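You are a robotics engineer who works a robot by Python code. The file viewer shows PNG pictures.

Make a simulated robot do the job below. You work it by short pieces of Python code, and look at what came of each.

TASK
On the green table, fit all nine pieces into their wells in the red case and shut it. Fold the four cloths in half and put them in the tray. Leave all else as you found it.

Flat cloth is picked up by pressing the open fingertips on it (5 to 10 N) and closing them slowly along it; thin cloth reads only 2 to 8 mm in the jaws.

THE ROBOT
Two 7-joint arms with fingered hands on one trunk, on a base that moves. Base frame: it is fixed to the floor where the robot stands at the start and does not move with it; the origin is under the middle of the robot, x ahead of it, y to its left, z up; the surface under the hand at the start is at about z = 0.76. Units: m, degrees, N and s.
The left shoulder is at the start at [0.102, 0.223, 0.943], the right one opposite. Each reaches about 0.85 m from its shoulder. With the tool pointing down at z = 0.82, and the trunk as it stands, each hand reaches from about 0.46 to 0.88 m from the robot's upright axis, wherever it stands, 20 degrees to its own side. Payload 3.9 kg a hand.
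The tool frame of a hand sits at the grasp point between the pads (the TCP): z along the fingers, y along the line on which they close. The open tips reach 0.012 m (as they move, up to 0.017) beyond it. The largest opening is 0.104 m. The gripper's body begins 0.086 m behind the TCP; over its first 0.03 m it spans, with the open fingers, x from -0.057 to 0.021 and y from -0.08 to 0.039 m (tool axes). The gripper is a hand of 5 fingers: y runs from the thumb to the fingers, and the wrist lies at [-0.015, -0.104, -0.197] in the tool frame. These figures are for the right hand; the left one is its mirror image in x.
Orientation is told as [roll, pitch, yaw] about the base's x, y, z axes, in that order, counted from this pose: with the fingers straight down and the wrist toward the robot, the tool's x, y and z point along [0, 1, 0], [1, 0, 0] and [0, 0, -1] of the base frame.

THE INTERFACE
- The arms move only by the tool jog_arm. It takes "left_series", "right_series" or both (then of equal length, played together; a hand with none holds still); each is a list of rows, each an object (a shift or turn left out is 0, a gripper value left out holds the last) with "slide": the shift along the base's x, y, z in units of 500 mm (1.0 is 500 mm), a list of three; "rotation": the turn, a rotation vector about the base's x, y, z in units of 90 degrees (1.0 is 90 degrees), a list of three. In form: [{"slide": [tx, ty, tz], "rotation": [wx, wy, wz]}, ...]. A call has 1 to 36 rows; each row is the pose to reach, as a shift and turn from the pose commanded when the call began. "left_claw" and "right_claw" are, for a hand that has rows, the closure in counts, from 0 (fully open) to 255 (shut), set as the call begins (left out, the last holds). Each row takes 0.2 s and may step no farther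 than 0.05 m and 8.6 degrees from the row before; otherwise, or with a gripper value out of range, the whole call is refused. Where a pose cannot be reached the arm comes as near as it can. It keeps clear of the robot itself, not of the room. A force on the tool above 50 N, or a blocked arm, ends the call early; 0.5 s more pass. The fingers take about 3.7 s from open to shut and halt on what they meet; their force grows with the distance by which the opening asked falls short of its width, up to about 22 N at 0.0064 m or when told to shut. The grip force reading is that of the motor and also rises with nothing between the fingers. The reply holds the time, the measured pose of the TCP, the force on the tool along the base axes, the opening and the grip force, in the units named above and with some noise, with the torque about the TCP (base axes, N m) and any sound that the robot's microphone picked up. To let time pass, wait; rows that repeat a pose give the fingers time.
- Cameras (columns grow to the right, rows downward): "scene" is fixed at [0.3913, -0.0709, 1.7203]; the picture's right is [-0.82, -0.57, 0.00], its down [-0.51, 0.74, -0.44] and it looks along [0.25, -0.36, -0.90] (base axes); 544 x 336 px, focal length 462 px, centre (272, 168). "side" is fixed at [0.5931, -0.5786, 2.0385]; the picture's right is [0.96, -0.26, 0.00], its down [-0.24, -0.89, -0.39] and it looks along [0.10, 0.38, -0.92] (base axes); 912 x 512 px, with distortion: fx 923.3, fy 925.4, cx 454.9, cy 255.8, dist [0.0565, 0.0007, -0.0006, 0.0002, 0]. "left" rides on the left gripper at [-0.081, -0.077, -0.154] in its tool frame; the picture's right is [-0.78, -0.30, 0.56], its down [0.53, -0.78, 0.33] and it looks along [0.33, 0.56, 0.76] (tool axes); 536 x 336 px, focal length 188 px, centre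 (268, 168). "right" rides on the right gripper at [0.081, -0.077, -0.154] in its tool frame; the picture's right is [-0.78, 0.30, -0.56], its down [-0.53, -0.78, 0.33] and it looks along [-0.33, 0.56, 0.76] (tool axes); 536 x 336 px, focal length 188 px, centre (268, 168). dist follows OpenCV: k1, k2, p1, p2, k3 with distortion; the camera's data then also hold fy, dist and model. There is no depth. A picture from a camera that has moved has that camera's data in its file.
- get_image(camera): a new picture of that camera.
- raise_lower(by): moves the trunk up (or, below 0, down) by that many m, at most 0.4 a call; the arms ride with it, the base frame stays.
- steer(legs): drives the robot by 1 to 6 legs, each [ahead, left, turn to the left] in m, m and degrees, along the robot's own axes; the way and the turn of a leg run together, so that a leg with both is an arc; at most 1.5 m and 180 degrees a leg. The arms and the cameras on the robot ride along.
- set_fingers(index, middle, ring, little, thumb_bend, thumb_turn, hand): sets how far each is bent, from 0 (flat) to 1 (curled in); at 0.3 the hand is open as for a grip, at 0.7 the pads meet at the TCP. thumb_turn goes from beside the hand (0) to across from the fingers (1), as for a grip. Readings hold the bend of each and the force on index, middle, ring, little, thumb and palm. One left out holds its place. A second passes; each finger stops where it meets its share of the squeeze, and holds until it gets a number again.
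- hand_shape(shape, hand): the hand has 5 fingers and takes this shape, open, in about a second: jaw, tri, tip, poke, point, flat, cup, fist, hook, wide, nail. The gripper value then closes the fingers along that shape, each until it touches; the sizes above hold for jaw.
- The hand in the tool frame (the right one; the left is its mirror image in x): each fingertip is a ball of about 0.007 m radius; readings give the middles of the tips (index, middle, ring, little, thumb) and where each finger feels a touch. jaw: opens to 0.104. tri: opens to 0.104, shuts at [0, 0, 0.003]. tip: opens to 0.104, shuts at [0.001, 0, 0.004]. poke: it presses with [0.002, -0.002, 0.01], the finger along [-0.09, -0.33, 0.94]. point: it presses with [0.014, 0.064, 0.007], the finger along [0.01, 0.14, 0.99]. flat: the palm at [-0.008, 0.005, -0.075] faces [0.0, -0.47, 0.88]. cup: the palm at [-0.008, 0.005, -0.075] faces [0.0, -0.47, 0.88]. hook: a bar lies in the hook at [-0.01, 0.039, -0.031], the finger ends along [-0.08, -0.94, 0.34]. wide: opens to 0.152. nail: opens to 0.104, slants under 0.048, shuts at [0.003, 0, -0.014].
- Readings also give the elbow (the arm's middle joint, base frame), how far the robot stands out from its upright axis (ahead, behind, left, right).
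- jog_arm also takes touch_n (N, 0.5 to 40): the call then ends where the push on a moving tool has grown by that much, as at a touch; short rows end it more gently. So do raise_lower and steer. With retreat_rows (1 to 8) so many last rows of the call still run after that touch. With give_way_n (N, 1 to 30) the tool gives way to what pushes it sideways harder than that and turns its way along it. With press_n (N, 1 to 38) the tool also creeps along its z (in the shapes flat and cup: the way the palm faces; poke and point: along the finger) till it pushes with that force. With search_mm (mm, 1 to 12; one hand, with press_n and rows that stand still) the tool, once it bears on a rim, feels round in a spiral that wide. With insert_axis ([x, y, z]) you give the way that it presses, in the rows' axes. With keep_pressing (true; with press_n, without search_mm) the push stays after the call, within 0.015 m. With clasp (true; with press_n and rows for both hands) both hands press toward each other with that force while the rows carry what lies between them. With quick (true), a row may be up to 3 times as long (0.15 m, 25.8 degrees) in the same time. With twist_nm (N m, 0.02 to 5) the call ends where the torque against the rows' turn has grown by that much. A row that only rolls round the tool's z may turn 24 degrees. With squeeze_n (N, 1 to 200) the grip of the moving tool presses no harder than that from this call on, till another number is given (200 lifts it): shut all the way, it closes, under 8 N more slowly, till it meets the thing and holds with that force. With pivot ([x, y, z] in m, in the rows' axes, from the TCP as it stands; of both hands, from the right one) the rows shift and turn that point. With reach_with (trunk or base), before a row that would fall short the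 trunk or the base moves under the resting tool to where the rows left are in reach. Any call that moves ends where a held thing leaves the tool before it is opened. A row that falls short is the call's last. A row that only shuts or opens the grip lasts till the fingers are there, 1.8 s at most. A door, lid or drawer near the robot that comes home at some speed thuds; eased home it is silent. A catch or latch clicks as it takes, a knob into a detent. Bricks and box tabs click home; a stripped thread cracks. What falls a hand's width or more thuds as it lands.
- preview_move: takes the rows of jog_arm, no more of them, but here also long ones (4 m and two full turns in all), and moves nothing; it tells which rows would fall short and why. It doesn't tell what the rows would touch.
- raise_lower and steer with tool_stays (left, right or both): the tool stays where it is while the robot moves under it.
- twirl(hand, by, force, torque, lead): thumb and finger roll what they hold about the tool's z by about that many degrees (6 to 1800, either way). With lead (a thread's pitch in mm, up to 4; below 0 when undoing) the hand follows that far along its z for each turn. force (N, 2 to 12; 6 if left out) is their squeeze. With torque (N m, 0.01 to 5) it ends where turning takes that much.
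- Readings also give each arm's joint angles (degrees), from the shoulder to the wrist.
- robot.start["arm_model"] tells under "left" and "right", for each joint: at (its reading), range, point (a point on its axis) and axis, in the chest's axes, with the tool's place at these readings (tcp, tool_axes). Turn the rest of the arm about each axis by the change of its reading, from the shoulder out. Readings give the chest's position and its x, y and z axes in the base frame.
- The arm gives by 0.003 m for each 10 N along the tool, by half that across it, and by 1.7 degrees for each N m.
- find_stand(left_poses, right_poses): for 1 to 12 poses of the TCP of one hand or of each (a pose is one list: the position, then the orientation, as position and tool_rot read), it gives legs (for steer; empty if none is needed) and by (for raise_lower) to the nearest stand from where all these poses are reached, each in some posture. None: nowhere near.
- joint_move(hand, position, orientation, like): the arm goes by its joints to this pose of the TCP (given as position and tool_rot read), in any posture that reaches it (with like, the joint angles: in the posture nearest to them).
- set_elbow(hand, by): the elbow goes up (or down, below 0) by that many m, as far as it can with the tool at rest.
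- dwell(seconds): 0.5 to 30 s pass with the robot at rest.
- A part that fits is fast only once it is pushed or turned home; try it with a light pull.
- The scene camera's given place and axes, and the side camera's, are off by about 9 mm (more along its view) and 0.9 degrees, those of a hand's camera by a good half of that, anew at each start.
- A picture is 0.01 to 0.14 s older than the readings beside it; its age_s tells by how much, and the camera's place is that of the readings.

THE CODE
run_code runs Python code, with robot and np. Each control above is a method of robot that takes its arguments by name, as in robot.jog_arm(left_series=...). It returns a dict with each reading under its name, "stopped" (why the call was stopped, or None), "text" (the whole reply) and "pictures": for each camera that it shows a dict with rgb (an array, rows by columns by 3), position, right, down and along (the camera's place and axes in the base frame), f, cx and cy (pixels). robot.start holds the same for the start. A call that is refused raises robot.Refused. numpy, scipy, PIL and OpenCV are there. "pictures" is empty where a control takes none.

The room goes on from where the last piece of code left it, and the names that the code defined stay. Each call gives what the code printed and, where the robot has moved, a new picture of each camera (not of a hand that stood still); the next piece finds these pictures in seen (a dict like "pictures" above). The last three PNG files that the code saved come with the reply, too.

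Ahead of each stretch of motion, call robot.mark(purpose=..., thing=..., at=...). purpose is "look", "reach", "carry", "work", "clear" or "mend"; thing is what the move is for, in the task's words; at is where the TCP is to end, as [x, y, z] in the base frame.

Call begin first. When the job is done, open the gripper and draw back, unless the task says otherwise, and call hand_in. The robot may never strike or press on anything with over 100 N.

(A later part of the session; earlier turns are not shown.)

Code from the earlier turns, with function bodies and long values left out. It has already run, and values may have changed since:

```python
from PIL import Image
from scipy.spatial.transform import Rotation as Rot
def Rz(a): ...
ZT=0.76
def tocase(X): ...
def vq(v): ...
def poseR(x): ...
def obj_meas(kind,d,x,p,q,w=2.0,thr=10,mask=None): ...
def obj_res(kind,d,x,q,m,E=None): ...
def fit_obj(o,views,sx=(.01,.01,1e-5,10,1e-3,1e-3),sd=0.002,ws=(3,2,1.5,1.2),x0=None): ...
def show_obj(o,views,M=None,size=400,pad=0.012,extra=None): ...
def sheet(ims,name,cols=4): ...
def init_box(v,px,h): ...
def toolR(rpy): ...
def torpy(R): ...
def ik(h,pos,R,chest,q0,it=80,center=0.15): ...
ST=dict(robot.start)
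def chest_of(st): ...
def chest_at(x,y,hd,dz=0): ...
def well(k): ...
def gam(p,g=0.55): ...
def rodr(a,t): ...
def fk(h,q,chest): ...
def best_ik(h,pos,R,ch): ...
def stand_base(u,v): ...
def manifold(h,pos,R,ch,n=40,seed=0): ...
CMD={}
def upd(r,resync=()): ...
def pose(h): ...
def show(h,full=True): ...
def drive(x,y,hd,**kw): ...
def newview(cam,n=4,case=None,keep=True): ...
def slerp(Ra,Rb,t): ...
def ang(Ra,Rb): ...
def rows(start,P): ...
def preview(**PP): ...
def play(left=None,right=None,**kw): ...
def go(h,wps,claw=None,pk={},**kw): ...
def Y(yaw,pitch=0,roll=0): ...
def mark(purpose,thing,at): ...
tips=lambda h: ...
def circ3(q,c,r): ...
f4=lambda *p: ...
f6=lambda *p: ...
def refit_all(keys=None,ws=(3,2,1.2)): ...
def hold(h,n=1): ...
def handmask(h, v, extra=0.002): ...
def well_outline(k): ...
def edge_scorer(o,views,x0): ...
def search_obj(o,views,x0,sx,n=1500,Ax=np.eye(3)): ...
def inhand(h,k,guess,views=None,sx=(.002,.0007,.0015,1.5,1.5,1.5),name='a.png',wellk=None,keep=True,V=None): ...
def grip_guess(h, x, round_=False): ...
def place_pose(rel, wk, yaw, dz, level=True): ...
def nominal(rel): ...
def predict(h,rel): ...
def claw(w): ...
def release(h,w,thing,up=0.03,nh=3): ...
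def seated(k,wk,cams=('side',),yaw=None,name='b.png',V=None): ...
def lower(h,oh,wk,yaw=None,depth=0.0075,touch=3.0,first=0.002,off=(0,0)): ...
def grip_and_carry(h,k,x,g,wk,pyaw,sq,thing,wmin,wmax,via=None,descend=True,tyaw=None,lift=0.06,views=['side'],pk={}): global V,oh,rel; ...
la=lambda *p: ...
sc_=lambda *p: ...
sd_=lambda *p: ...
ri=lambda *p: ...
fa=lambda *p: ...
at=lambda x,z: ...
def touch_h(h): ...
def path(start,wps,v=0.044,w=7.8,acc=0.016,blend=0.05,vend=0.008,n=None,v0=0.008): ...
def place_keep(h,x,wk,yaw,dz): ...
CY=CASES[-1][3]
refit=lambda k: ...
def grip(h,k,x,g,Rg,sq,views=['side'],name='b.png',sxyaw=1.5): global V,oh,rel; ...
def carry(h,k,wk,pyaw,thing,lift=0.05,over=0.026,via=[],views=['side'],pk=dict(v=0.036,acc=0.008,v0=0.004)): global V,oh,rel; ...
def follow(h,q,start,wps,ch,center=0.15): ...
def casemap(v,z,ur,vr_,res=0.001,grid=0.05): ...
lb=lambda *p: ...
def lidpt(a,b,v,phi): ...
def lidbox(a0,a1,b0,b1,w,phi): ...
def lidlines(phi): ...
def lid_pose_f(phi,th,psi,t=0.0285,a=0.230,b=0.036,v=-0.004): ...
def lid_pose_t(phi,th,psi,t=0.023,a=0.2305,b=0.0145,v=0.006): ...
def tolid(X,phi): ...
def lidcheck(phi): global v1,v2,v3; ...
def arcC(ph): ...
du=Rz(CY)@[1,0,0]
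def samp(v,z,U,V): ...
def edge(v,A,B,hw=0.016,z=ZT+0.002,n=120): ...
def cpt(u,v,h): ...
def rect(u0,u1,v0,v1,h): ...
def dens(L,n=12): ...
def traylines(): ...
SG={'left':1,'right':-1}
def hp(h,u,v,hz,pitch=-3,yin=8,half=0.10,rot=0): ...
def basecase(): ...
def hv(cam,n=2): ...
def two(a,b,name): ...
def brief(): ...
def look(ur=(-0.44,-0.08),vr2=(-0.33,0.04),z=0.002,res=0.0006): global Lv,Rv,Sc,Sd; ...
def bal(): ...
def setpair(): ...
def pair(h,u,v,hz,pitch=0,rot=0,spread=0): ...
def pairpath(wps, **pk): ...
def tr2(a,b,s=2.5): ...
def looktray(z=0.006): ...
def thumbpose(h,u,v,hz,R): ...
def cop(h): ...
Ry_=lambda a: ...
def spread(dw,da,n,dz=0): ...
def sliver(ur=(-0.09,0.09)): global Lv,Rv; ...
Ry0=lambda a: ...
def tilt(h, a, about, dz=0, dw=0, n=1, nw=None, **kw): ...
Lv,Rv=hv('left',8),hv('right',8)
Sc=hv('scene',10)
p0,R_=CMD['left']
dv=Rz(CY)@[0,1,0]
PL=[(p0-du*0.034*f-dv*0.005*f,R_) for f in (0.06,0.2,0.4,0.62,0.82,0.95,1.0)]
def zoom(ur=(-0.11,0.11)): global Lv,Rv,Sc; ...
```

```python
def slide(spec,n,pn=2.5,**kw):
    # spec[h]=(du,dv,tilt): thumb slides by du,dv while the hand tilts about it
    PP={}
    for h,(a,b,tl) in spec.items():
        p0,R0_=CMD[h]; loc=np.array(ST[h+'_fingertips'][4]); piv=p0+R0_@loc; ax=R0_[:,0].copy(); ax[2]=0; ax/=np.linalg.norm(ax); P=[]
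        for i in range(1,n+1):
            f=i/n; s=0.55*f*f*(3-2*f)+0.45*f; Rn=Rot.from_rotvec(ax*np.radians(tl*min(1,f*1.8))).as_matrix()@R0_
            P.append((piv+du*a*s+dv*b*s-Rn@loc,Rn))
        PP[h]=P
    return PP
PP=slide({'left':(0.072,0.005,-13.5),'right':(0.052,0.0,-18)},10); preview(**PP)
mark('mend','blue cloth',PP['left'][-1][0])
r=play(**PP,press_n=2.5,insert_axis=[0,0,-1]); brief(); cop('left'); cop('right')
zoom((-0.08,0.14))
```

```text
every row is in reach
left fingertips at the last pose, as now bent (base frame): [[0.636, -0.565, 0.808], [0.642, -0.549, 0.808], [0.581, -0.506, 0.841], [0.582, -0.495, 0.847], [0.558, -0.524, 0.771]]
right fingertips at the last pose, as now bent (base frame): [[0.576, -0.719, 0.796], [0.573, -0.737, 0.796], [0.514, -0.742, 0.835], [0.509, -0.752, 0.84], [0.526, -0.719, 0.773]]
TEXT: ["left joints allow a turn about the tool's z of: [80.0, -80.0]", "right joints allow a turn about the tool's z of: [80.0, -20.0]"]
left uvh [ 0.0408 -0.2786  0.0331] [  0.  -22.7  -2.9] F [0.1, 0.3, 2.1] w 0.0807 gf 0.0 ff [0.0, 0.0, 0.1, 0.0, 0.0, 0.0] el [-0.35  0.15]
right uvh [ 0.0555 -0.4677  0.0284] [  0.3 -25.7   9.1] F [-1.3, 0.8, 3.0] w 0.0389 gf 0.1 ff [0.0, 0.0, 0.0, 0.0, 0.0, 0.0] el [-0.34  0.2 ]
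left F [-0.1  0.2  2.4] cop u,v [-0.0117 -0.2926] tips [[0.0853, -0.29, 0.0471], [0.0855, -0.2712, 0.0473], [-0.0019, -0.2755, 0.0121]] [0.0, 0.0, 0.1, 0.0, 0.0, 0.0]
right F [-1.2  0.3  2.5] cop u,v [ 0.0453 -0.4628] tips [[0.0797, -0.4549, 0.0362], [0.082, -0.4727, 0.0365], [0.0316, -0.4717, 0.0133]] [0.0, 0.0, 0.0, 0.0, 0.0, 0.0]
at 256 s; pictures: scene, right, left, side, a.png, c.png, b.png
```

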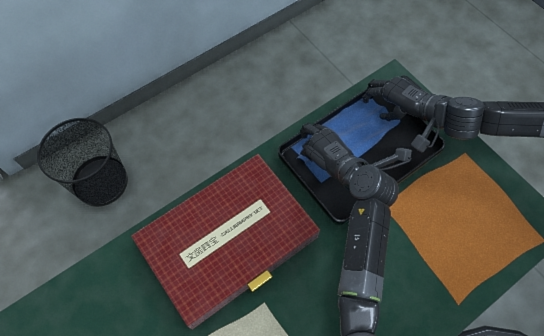

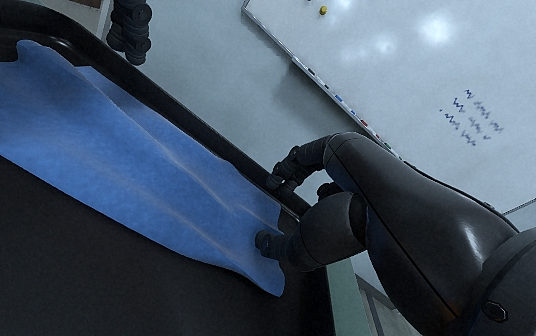

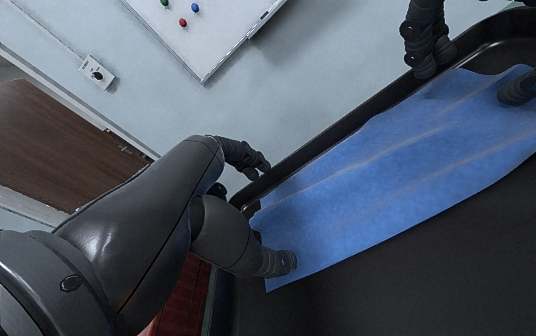

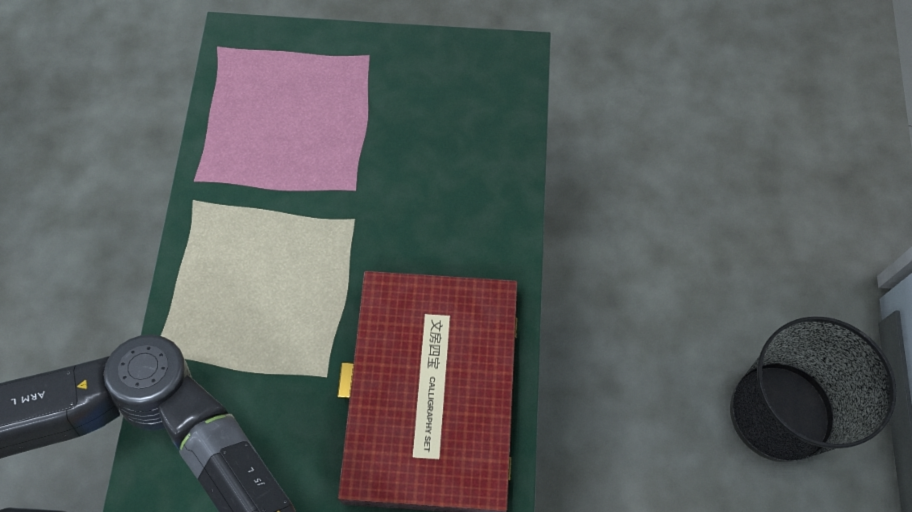

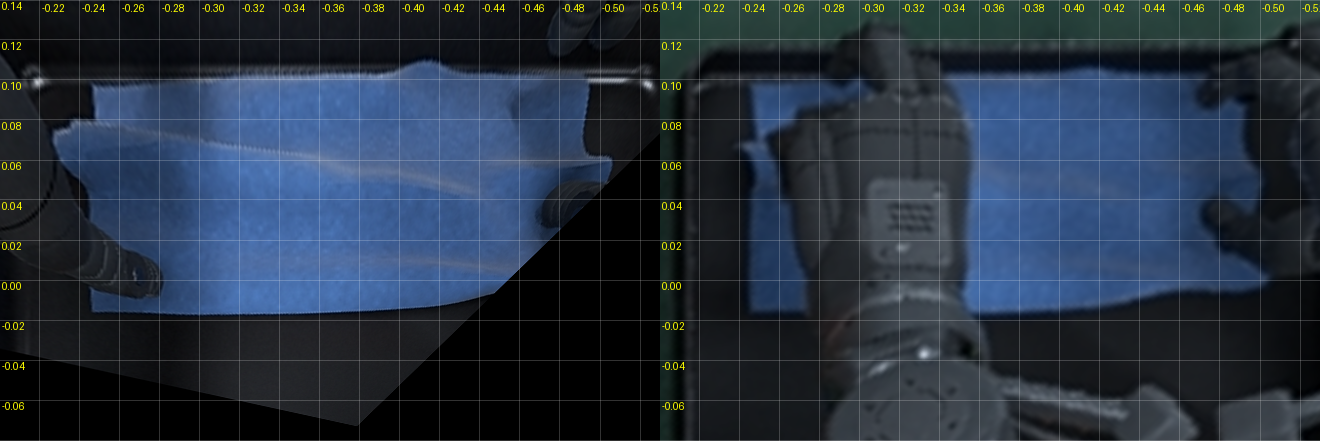

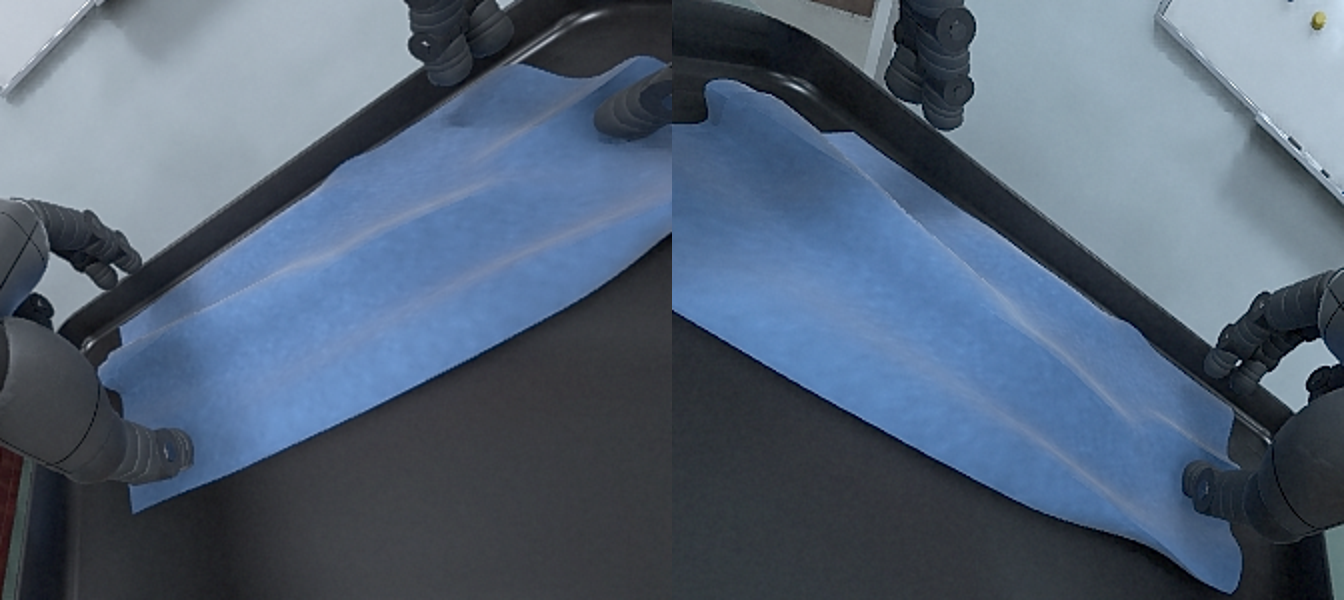

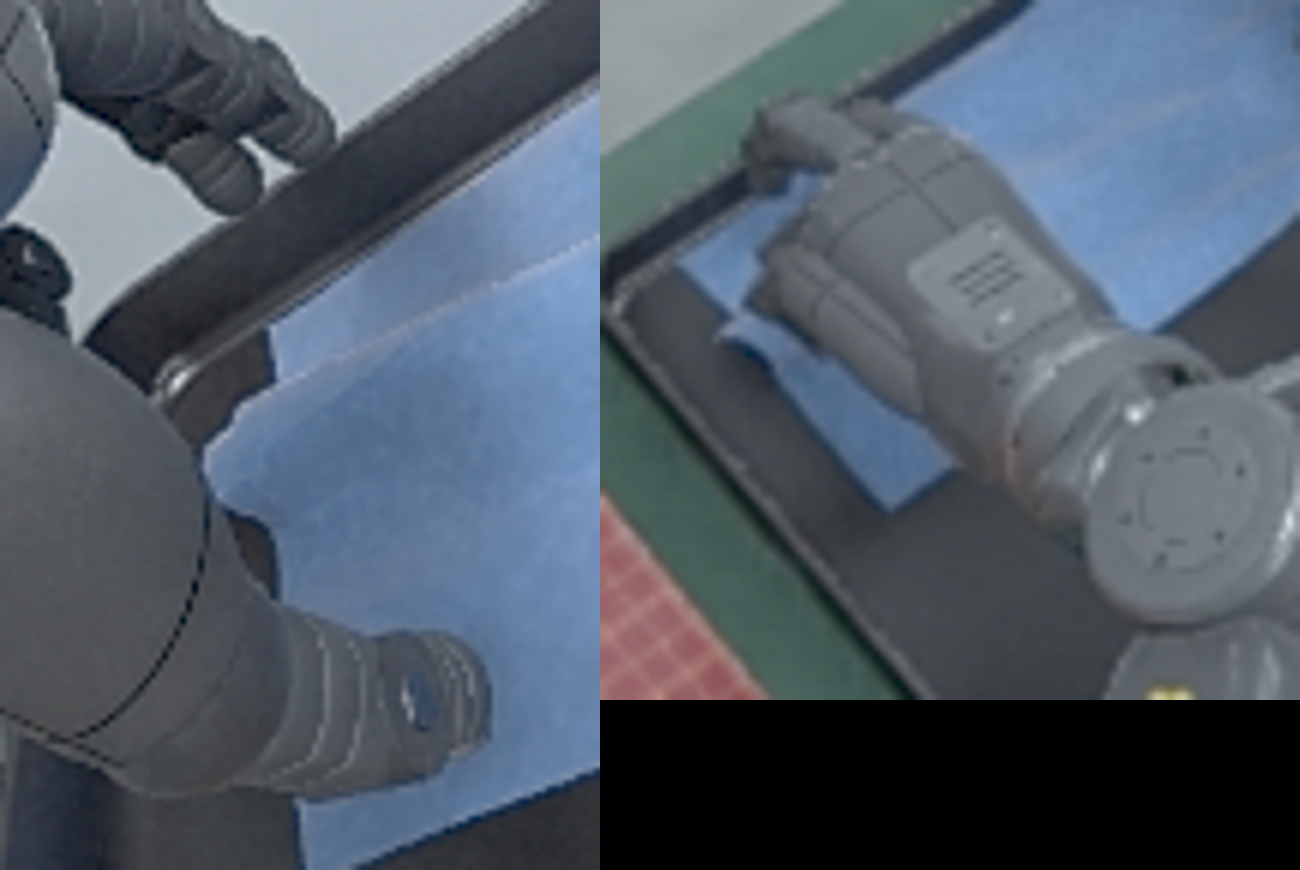

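```python
PP=slide({'left':(-0.052,0.0,10),'right':(-0.054,0.0,14)},10)
# tilt back only once the fingers are away from the rim
def slide(spec,n,late=False):
    PP={}
    for h,(a,b,tl) in spec.items():
        p0,R0_=CMD[h]; loc=np.array(ST[h+'_fingertips'][4]); piv=p0+R0_@loc; ax=R0_[:,0].copy(); ax[2]=0; ax/=np.linalg.norm(ax); P=[]
        for i in range(1,n+1):
            f=i/n; s=0.55*f*f*(3-2*f)+0.45*f; Rn=Rot.from_rotvec(ax*np.radians(tl*(f*f if late else min(1,f*1.8)))).as_matrix()@R0_
            P.append((piv+du*a*s+dv*b*s-Rn@loc,Rn))
        PP[h]=P
    return PP
PP=slide({'left':(-0.052,0.0,5),'right':(-0.054,0.0,8)},9,True); preview(**PP)
mark('mend','blue cloth',PP['left'][-1][0])
r=play(**PP,press_n=2.5,insert_axis=[0,0,-1]); brief(); cop('left'); cop('right')
zoom((-0.11,0.12))
```

```text
every row is in reach
left fingertips at the last pose, as now bent (base frame): [[0.589, -0.549, 0.8], [0.596, -0.532, 0.8], [0.538, -0.491, 0.84], [0.539, -0.48, 0.846], [0.509, -0.507, 0.772]]
right fingertips at the last pose, as now bent (base frame): [[0.528, -0.702, 0.789], [0.525, -0.719, 0.789], [0.472, -0.726, 0.836], [0.467, -0.736, 0.841], [0.475, -0.701, 0.773]]
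TEXT: ["left joints allow a turn about the tool's z of: [100.0, -100.0]", "right joints allow a turn about the tool's z of: [100.0, -30.0]"]
left uvh [-0.0089 -0.2787  0.0298] [  0.1 -18.   -2.9] F [1.2, 0.2, 1.2] w 0.0818 gf 0.1 ff [0.0, 0.1, 0.1, 0.1, 0.1, 0.1] el [-0.36  0.14]
right uvh [ 0.0044 -0.4681  0.0249] [ -0.  -17.9   9.1] F [0.5, 0.0, 2.1] w 0.0407 gf 0.1 ff [0.0, 0.1, 0.0, 0.1, 0.1, 0.0] el [-0.35  0.21]
left F [1.  0.5 1.5] cop u,v [-0.0573 -0.2815] tips [[0.0366, -0.2901, 0.0401], [0.0368, -0.2713, 0.0403], [-0.0549, -0.2761, 0.012]] [0.0, 0.1, 0.1, 0.1, 0.1, 0.1]
right F [0.8 0.2 1.6] cop u,v [-0.0212 -0.4705] tips [[0.0295, -0.4552, 0.029], [0.0318, -0.473, 0.0295], [-0.022, -0.4712, 0.0129]] [0.0, 0.1, 0.0, 0.1, 0.1, 0.0]
at 259 s; pictures: scene, right, left, side, a.png, c.png, b.png
```

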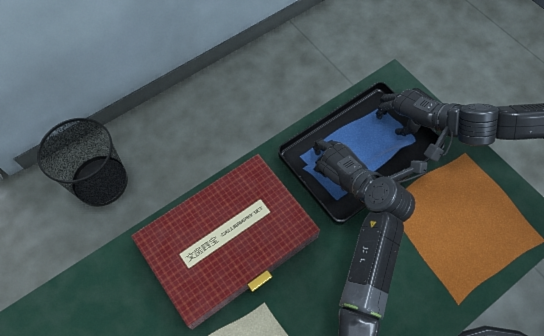

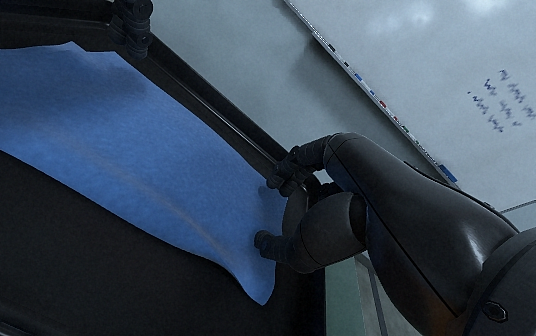

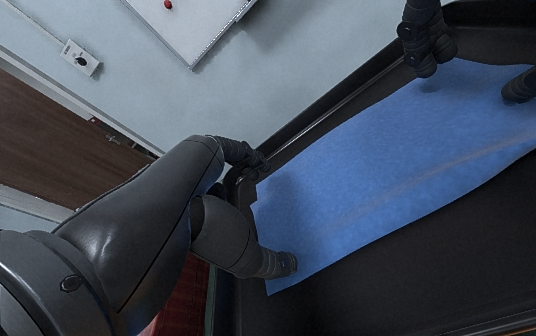

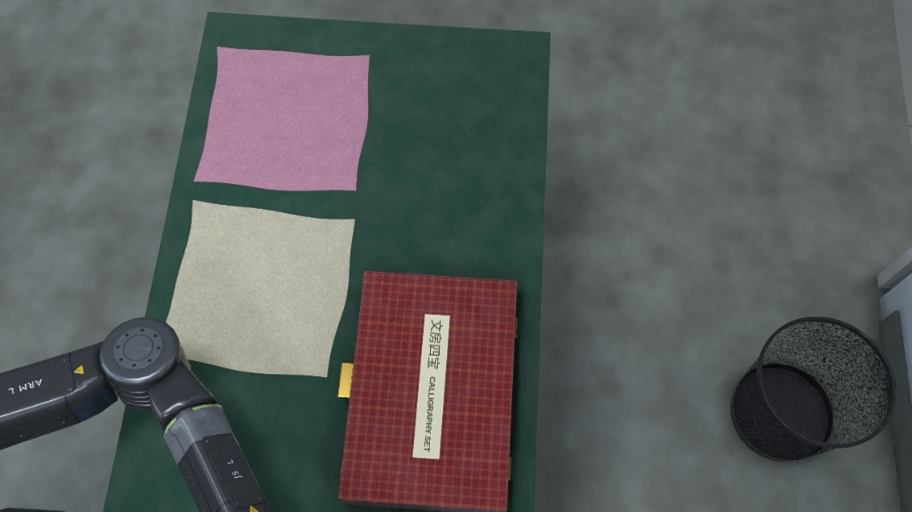

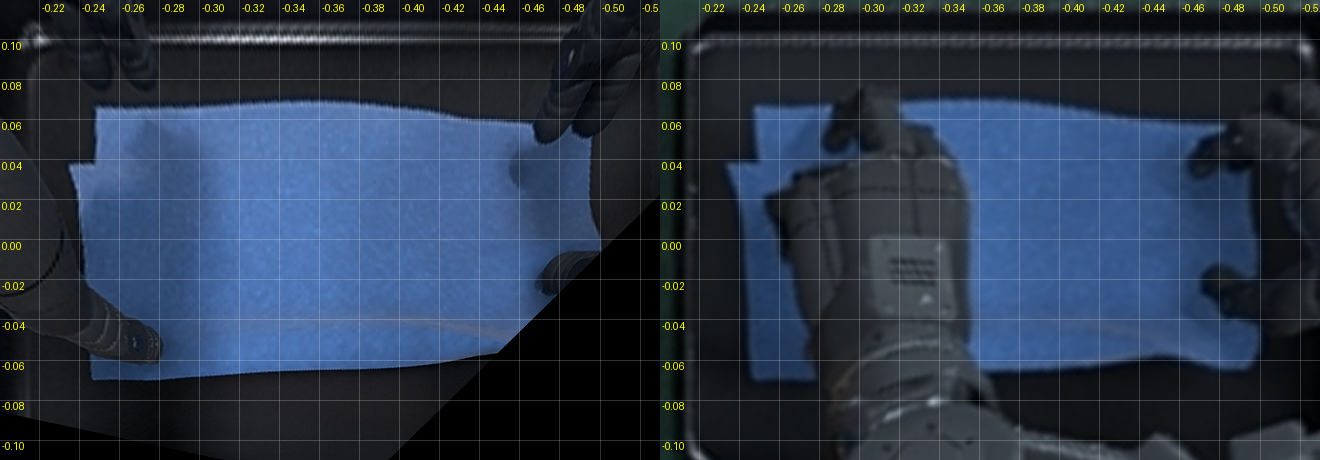

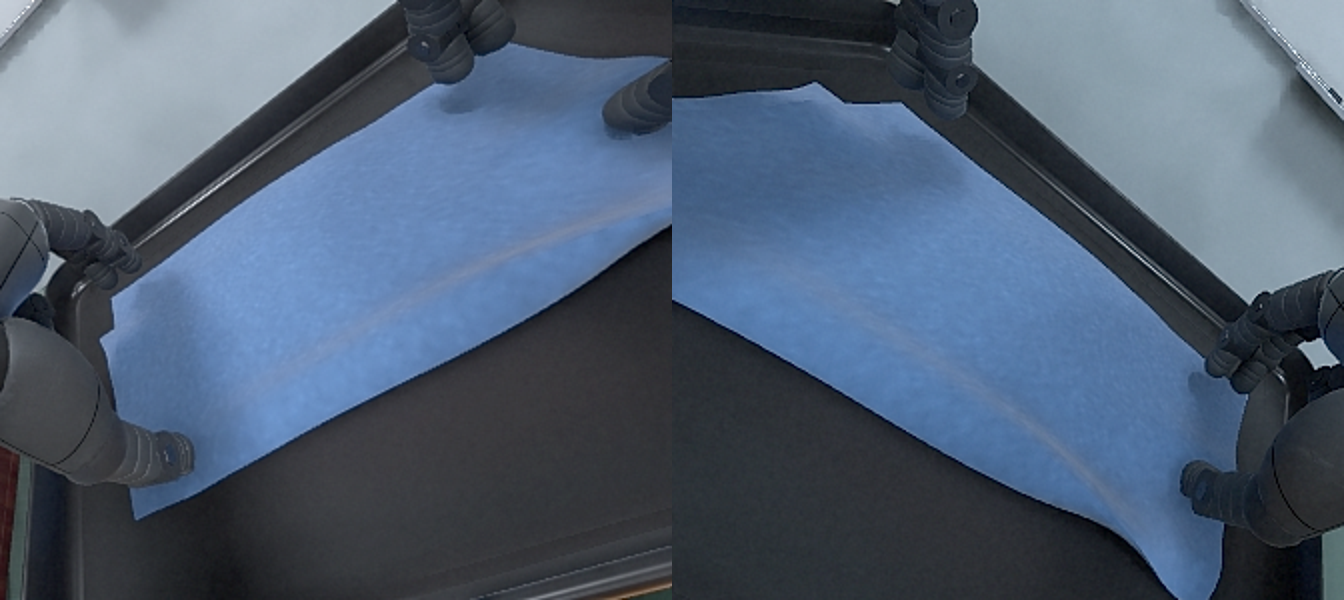

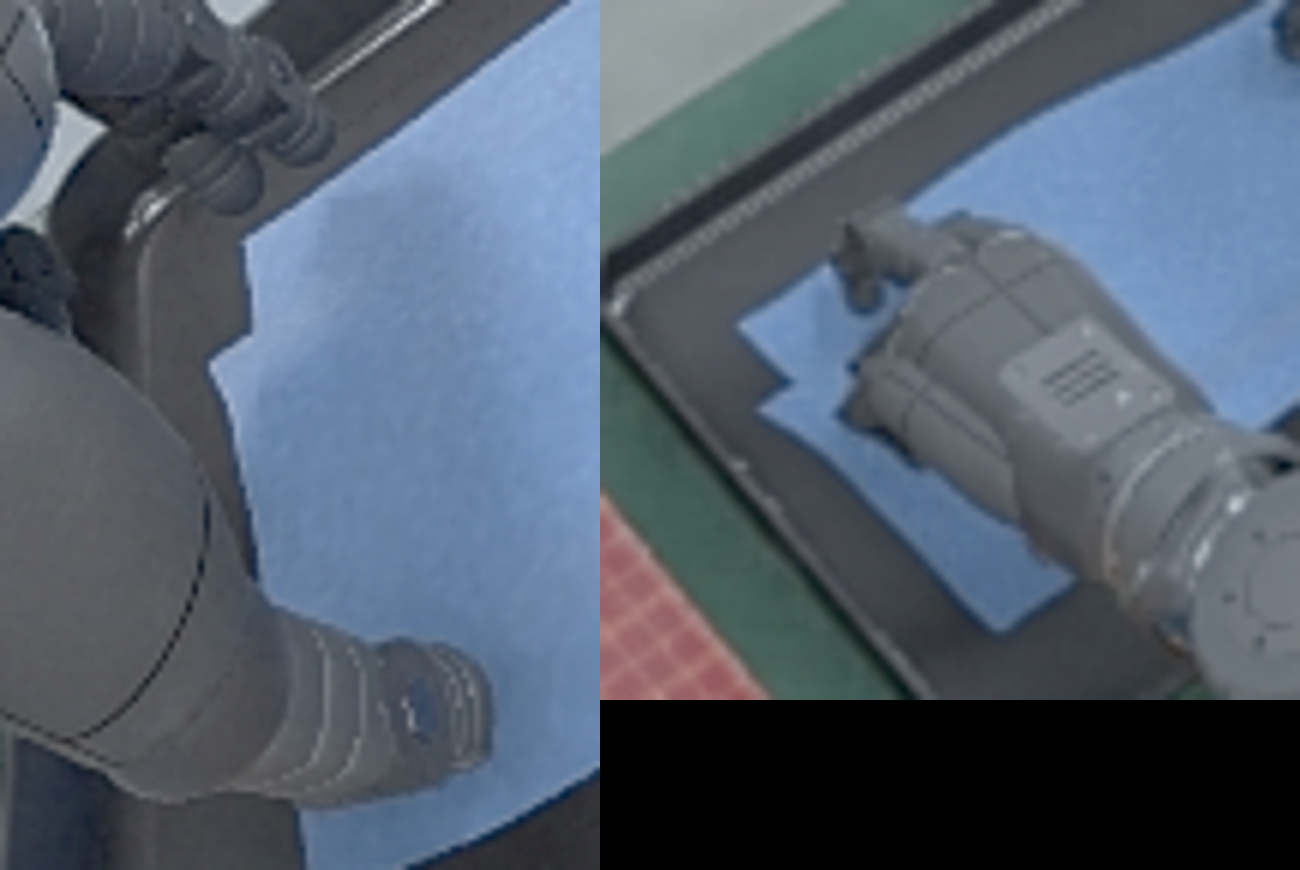

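```python
def corners(v,C,z=ZT+0.002):
    # refine four corners from edge traces (ends of each traced edge)
    out={}
    for i in range(4):
        A,B=np.array(C[i]),np.array(C[(i+1)%4]); s,e=edge(v,A,B,0.02,z,60); d=(B-A)/np.linalg.norm(B-A); nn=np.array([-d[1],d[0]])
        out[i]=A+s[:,None]*d+e[:,None]*nn
    return out
CO=[(-0.138,-0.319),(-0.155,-0.569),(-0.406,-0.548),(-0.390,-0.298)]
Sc=hv('scene',6); E=corners(Sc,CO)
for i in range(4): print(i,np.round(E[i][[0,5,15,30,44,54,59]],4).tolist())
casemap(Sc,ZT+0.002,(-0.44,-0.1),(-0.62,-0.26),0.0005).save('a.png')
```

```text
0 [[-0.1473, -0.3234], [-0.1488, -0.3437], [-0.1487, -0.3846], [-0.1407, -0.4464], [-0.1505, -0.503], [-0.1547, -0.5436], [-0.1549, -0.564]]
1 [[-0.16, -0.5681], [-0.1804, -0.5668], [-0.2216, -0.5667], [-0.283, -0.5643], [-0.3397, -0.5535], [-0.3805, -0.5492], [-0.401, -0.5486]]
2 [[-0.406, -0.543], [-0.4032, -0.5227], [-0.3959, -0.4824], [-0.3922, -0.4213], [-0.3866, -0.3645], [-0.3875, -0.3236], [-0.3892, -0.3031]]
3 [[-0.3849, -0.2981], [-0.3646, -0.3014], [-0.3236, -0.3049], [-0.2621, -0.3108], [-0.2053, -0.3223], [-0.1639, -0.3206], [-0.142, -0.3065]]
at 259 s; pictures: a.png
```

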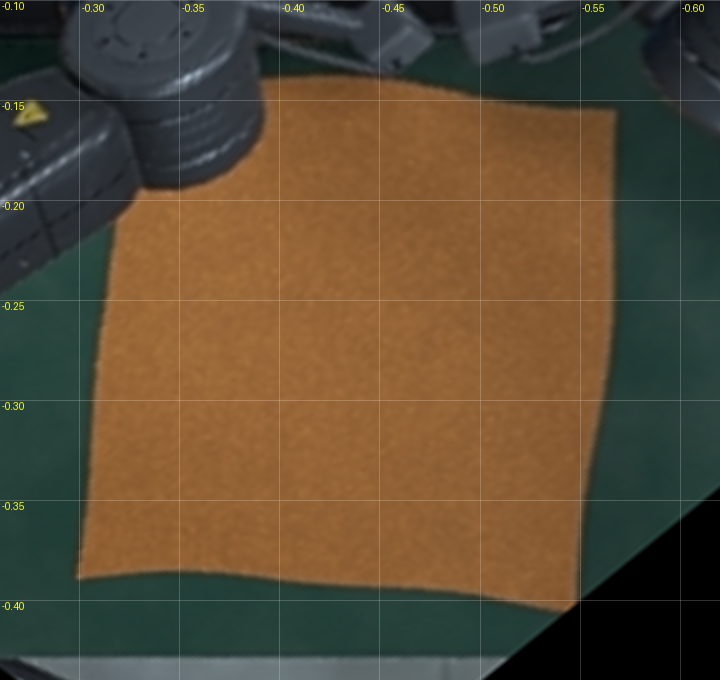

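```python
for h in SG: CMD[h]=(pose(h)[0]-[0,0,0.0005],pose(h)[1])
OC=(-0.2702,-0.438,-4.0)
tg={h:hp(h,OC[0],OC[1],0.017,0.9,5,0.102,OC[2]) for h in SG}
PP={}
for h in SG:
    p0,R0_=CMD[h]
    PP[h]=path(CMD[h],[(p0+[0,0,0.055]-du*0.02,R0_,0.025),(tg[h][0]+[0,0,0.07]+du*0.02,slerp(R0_,tg[h][1],0.95),0.04),tg[h]],n=15,vend=0.004)
for h in SG: print(np.round([np.r_[tocase(p_)+[0,0,0.018]] for p_,_ in PP[h]],3).tolist())
r_=preview(**PP)
if 'every row is in reach' in r_['text']:
    mark('reach','orange cloth',tg['left'][0]-[0,0,0.006])
    r=play(**PP,left_claw=claw(0.071),right_claw=claw(0.071)); brief()
    look((-0.44,-0.1),(-0.62,-0.26))
```

```text
[[-0.012, -0.279, 0.038], [-0.018, -0.279, 0.053], [-0.028, -0.279, 0.075], [-0.055, -0.286, 0.085], [-0.083, -0.293, 0.085], [-0.112, -0.301, 0.085], [-0.141, -0.309, 0.086], [-0.17, -0.317, 0.086], [-0.199, -0.324, 0.086], [-0.227, -0.332, 0.083], [-0.247, -0.336, 0.066], [-0.254, -0.336, 0.047], [-0.259, -0.336, 0.032], [-0.262, -0.336, 0.022], [-0.263, -0.336, 0.017]]
[[0.001, -0.468, 0.034], [-0.005, -0.468, 0.051], [-0.019, -0.47, 0.074], [-0.049, -0.478, 0.08], [-0.079, -0.487, 0.081], [-0.11, -0.496, 0.082], [-0.14, -0.505, 0.083], [-0.171, -0.514, 0.084], [-0.202, -0.523, 0.085], [-0.232, -0.532, 0.085], [-0.257, -0.538, 0.072], [-0.268, -0.54, 0.051], [-0.272, -0.54, 0.034], [-0.276, -0.54, 0.023], [-0.277, -0.54, 0.017]]
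every row is in reach
left fingertips at the last pose, as now bent (base frame): [[0.328, -0.524, 0.774], [0.337, -0.508, 0.774], [0.297, -0.469, 0.834], [0.302, -0.459, 0.841], [0.248, -0.471, 0.776]]
right fingertips at the last pose, as now bent (base frame): [[0.239, -0.68, 0.774], [0.233, -0.697, 0.774], [0.197, -0.702, 0.834], [0.192, -0.712, 0.84], [0.183, -0.67, 0.776]]
TEXT: ["left joints allow a turn about the tool's z of: [230.0, -130.0]", "right joints allow a turn about the tool's z of: [300.0, -50.0]"]
left uvh [-0.2624 -0.3365  0.0171] [ 0.1  0.7 -8.7] F [0.4, 0.3, 0.1] w 0.0707 gf 0.1 ff [0.1, 0.0, 0.0, 0.0, 0.0, 0.0] el [-0.37  0.15]
right uvh [-0.2774 -0.5398  0.0162] [0.1 0.5 0.9] F [0.0, 0.3, 0.4] w 0.0747 gf 0.0 ff [0.0, 0.0, 0.0, 0.0, 0.1, 0.1] el [-0.43  0.24]
at 262 s; pictures: scene, right, left, side, a.png, b.png
```

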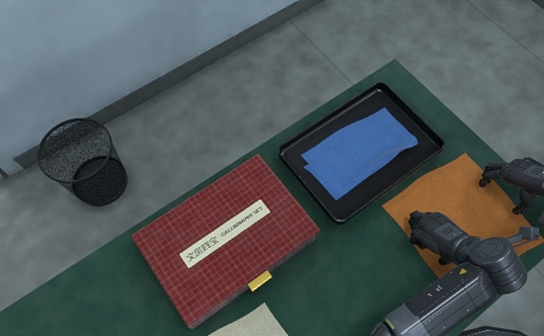

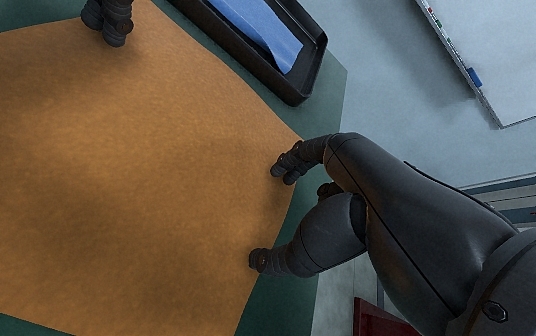

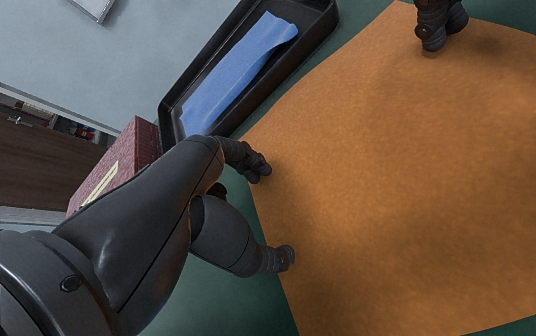

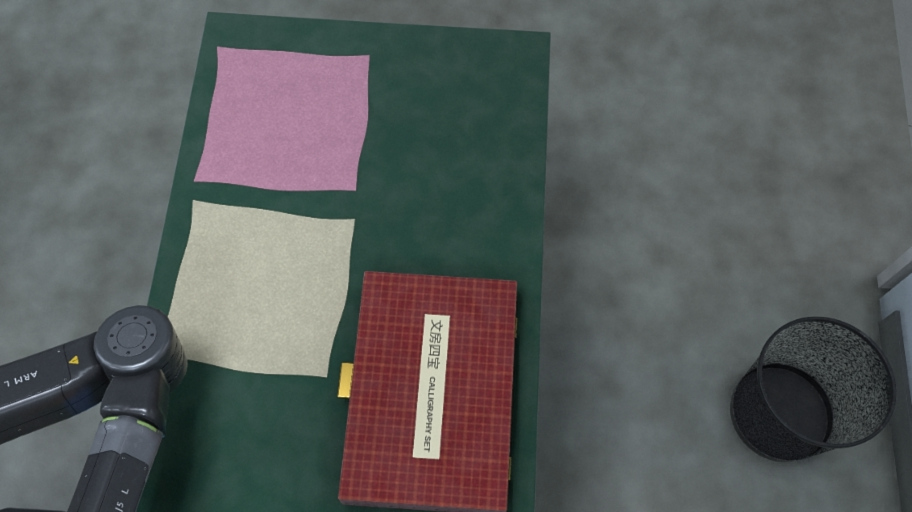

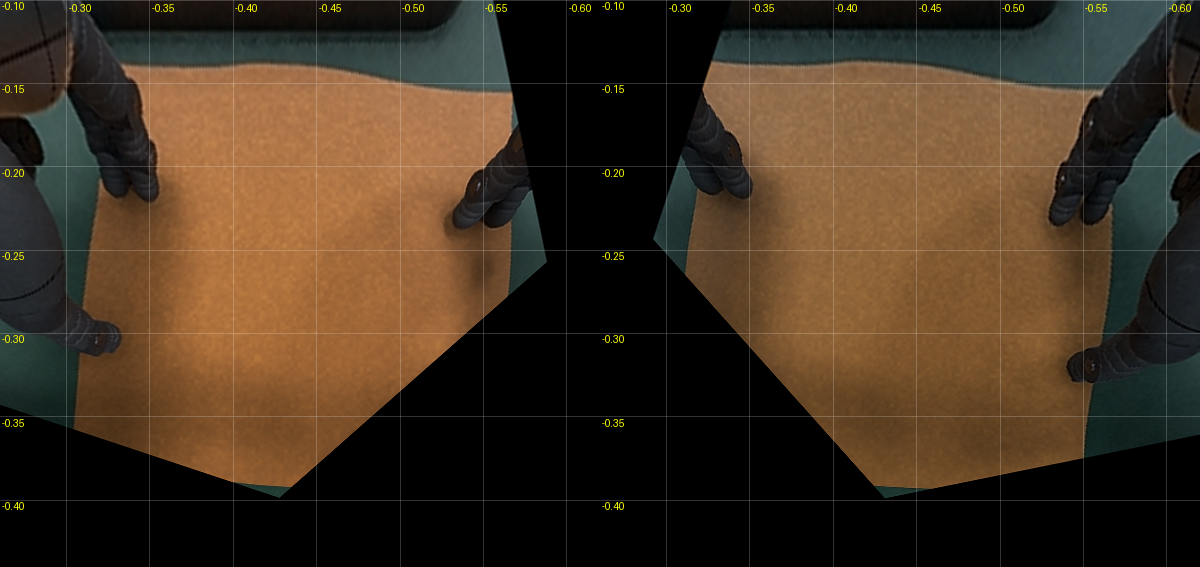

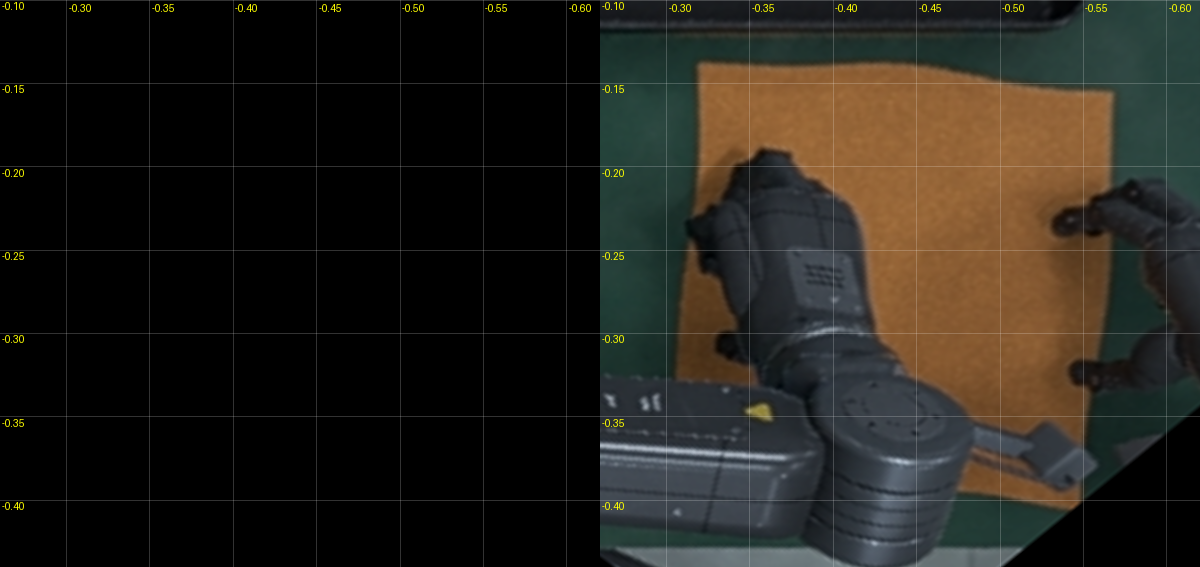

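```python
for h in SG: CMD[h]=pose(h)
T0={h:np.array(ST[h+'_torque']) for h in SG}; F0={h:np.array(ST[h+'_force']) for h in SG}
def share(h):
    R=pose(h)[1]; F=R.T@(np.array(ST[h+'_force'])-F0[h]); T=R.T@(np.array(ST[h+'_torque'])-T0[h]); tp=np.array(ST[h+'_fingertips'])
    y=(T[0]+0.011*F[1])/F[2]; yf=(tp[0,1]+tp[1,1])/2; yt=tp[4,1]-0.003
    return -F[2],(y-yt)/(yf-yt)
r=play(**{h:[(CMD[h][0]-[0,0,0.003],CMD[h][1])]*3 for h in SG},press_n=8); brief(); bal(); print({h:np.round(share(h),2) for h in SG},ST['clock'])
```

```text
TEXT: ["left joints allow a turn about the tool's z of: [230.0, -100.0]", "right joints allow a turn about the tool's z of: [300.0, -50.0]"]
left uvh [-0.2625 -0.337   0.0101] [ 0.1 -0.1 -8.8] F [-0.2, 0.0, 7.8] w 0.0703 gf 0.1 ff [0.0, 0.1, 0.0, 0.0, 0.0, 0.0] el [-0.37  0.15]
right uvh [-0.2775 -0.5392  0.0107] [0.1 0.3 0.9] F [-0.7, 0.2, 9.6] w 0.0673 gf 8.4 ff [0.0, 0.0, 0.1, 0.0, 0.0, 0.0] el [-0.43  0.24]
left F [-0.5 -0.4 -7.7] cop x,y [0.0122 0.045 ] tip h [6.  7.4 7.4]
right F [-0.3 -0.7 -9.2] cop x,y [ 0.0065 -0.0045] tip h [5.8 7.1 6.8]
{'left': array([7.7 , 1.04]), 'right': array([9.2 , 0.48])} 263.3
at 263 s; pictures: scene, right, left, side
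```

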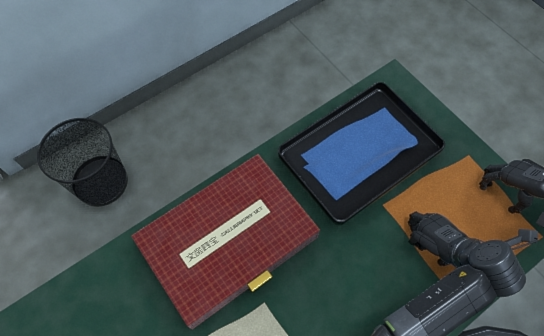

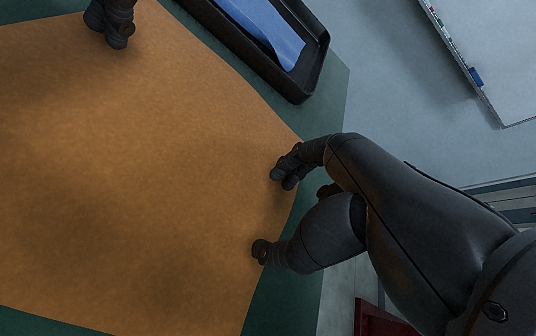

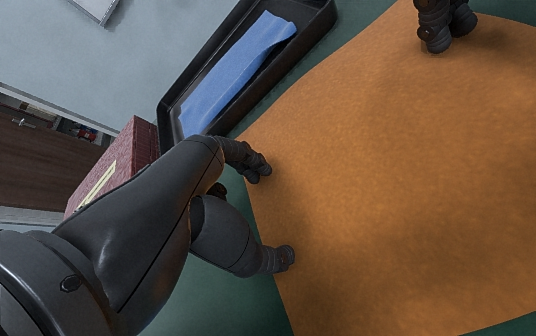

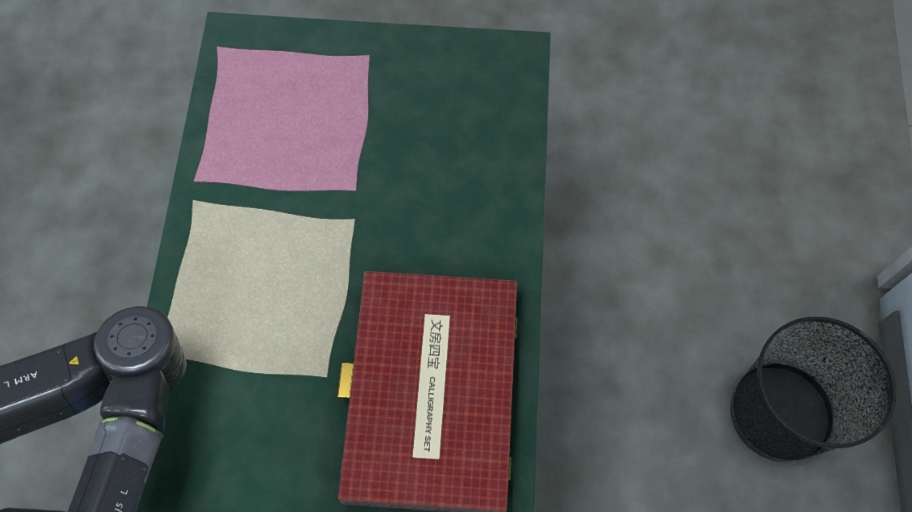

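```python
r=tilt('left',-1.0,'c',n=3,nw=1,press_n=8); brief(); print({h:np.round(share(h),2) for h in SG},ST['clock'])
for h in SG: print(np.round(tocase(tips(h)[[0,1,4]])+[0,0,0.018],4).tolist())
look((-0.44,-0.1),(-0.62,-0.26))
```

```text
TEXT: ["left joints allow a turn about the tool's z of: [240.0, -130.0]"]
left uvh [-0.2626 -0.3373  0.0105] [ 0.1 -0.7 -8.9] F [-1.3, 0.5, 7.9] w 0.0703 gf 0.0 ff [0.1, 0.1, 0.1, 0.0, 0.1, 0.0] el [-0.37  0.15]
right uvh [-0.2763 -0.5392  0.0106] [0.3 0.2 0.8] F [2.6, -0.4, 6.9] w 0.0525 gf 0.6 ff [0.0, 0.0, 0.1, 0.1, 0.0, 0.0] el [-0.43  0.24]
{'left': array([7.82, 1.02]), 'right': array([6.51, 0.95])} 265.0
[[-0.2218, -0.3532, 0.0068], [-0.2188, -0.3352, 0.0061], [-0.305, -0.3302, 0.0074]]
[[-0.2403, -0.5299, 0.0062], [-0.246, -0.5481, 0.008], [-0.3104, -0.5398, 0.0077]]
at 265 s; pictures: scene, right, side, a.png, b.png
```

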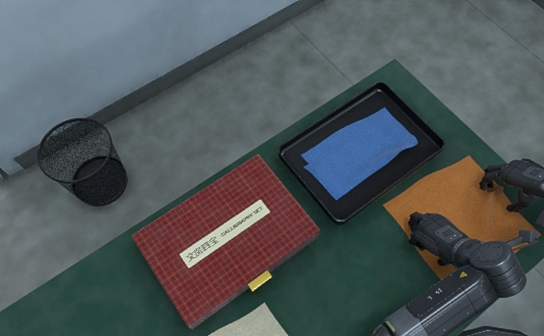

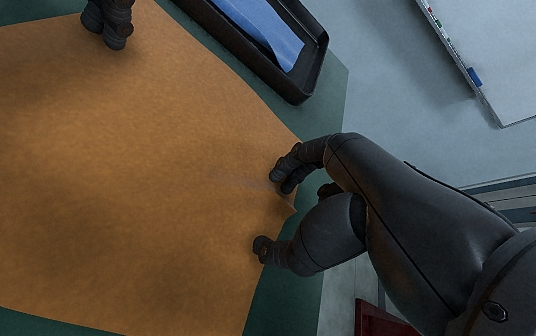

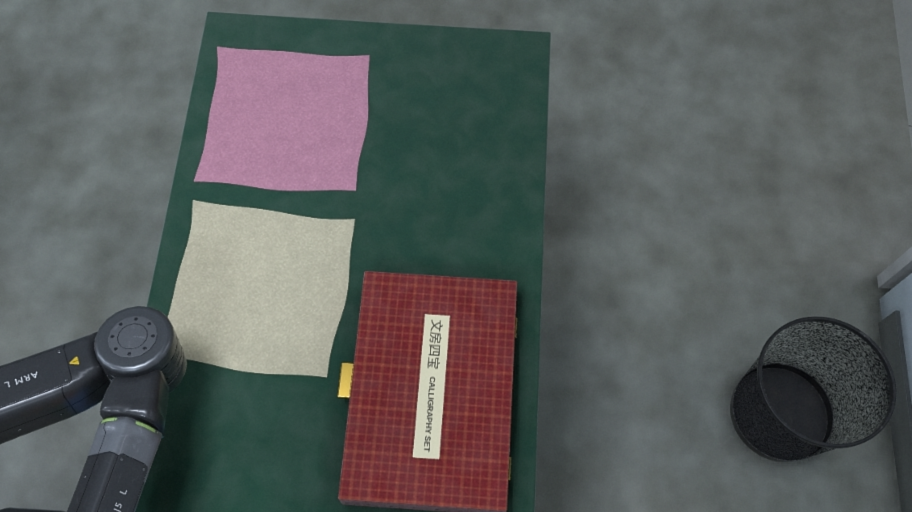

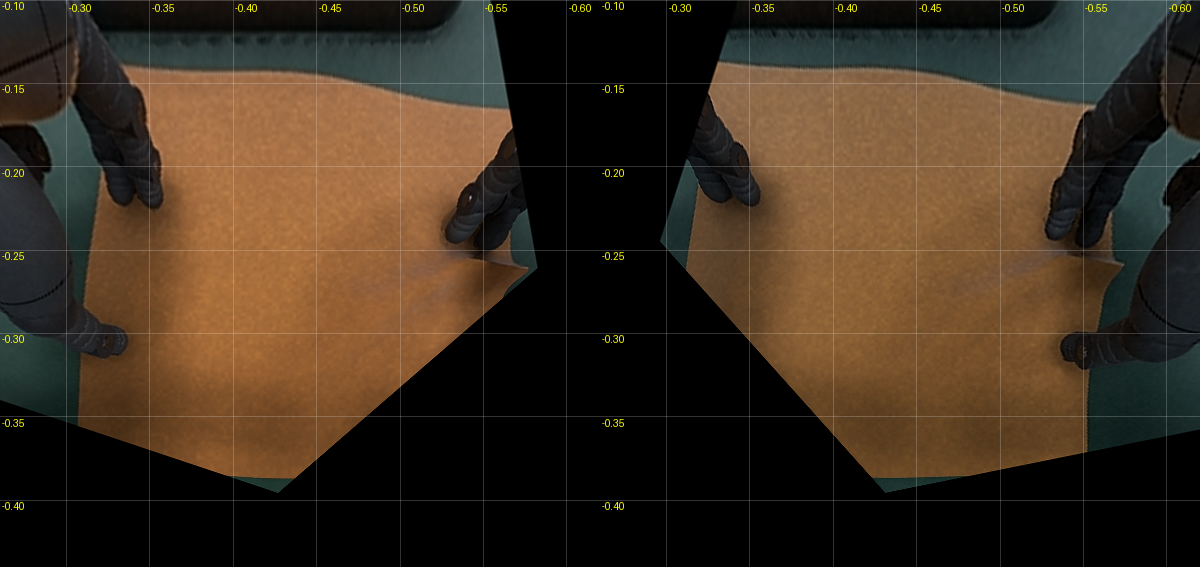

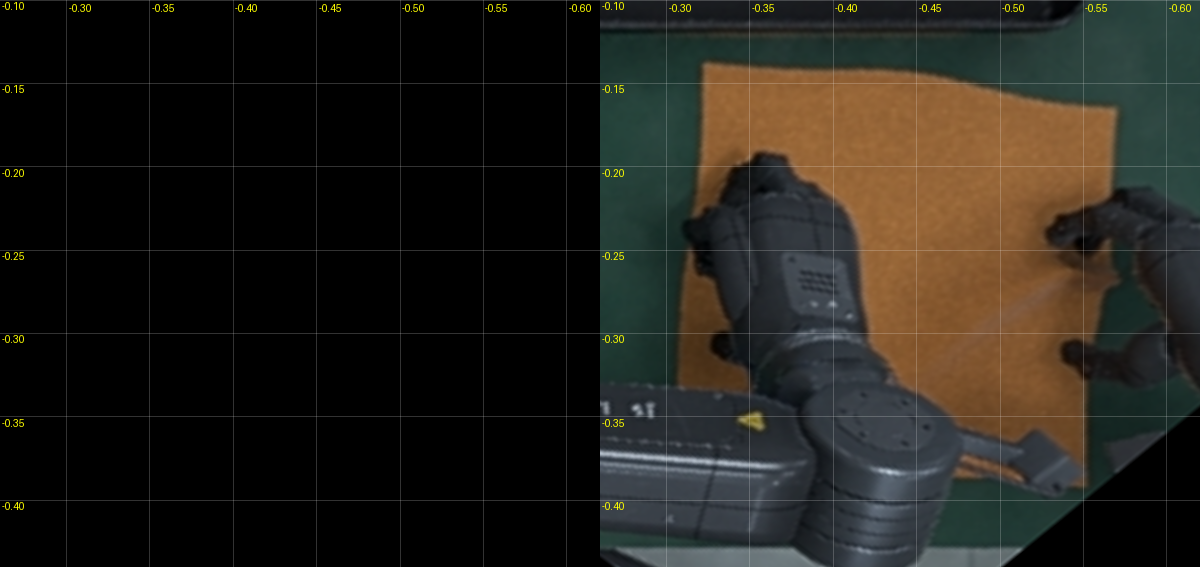

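```python
def tilt2(A,n=3,**kw):
    PP={}
    for h in SG:
        p0,R0_=CMD[h]; ax=R0_[:,0].copy(); ax[2]=0; ax/=np.linalg.norm(ax)
        PP[h]=[(p0,Rot.from_rotvec(ax*np.radians(A[h])).as_matrix()@R0_)]*n
    return play(**PP,**kw)
print(T0,F0,ST['left_torque'],ST['right_torque'])
r=tilt2({'left':-0.9,'right':-0.8},press_n=8); brief(); print({h:np.round(share(h),2) for h in SG},ST['clock'],ST['left_torque'],ST['right_torque'])
for h in SG: print(np.round(tocase(tips(h)[[0,1,4]])+[0,0,0.018],4).tolist())
```

```text
{'left': array([-0.04,  0.05, -0.04]), 'right': array([-0.03,  0.02, -0.03])} {'left': array([0.4, 0.3, 0.1]), 'right': array([0. , 0.3, 0.4])} [-0.11, -0.29, -0.04] [-0.07, -0.2, -0.04]
TEXT: ["left joints allow a turn about the tool's z of: [240.0, -130.0]", "right joints allow a turn about the tool's z of: [300.0, -50.0]"]
left uvh [-0.2626 -0.3374  0.0103] [ 0.1 -0.9 -8.9] F [0.6, -0.5, 8.4] w 0.0714 gf 0.0 ff [0.0, 0.1, 0.0, 0.0, 0.1, 0.0] el [-0.37  0.15]
right uvh [-0.2764 -0.539   0.0109] [0.2 0.2 0.8] F [1.2, -0.1, 8.8] w 0.0503 gf 0.8 ff [0.1, 0.1, 0.0, 0.0, 0.1, 0.0] el [-0.43  0.24]
{'left': array([8.29, 0.42]), 'right': array([8.4 , 0.15])} 266.1 [0.04, 0.08, -0.03] [0.07, 0.21, -0.01]
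[[-0.2218, -0.3534, 0.0067], [-0.2168, -0.3358, 0.0071], [-0.3051, -0.3303, 0.007]]
[[-0.2435, -0.5293, 0.0065], [-0.2462, -0.548, 0.0084], [-0.3105, -0.5397, 0.008]]
at 266 s; pictures: scene, side
```

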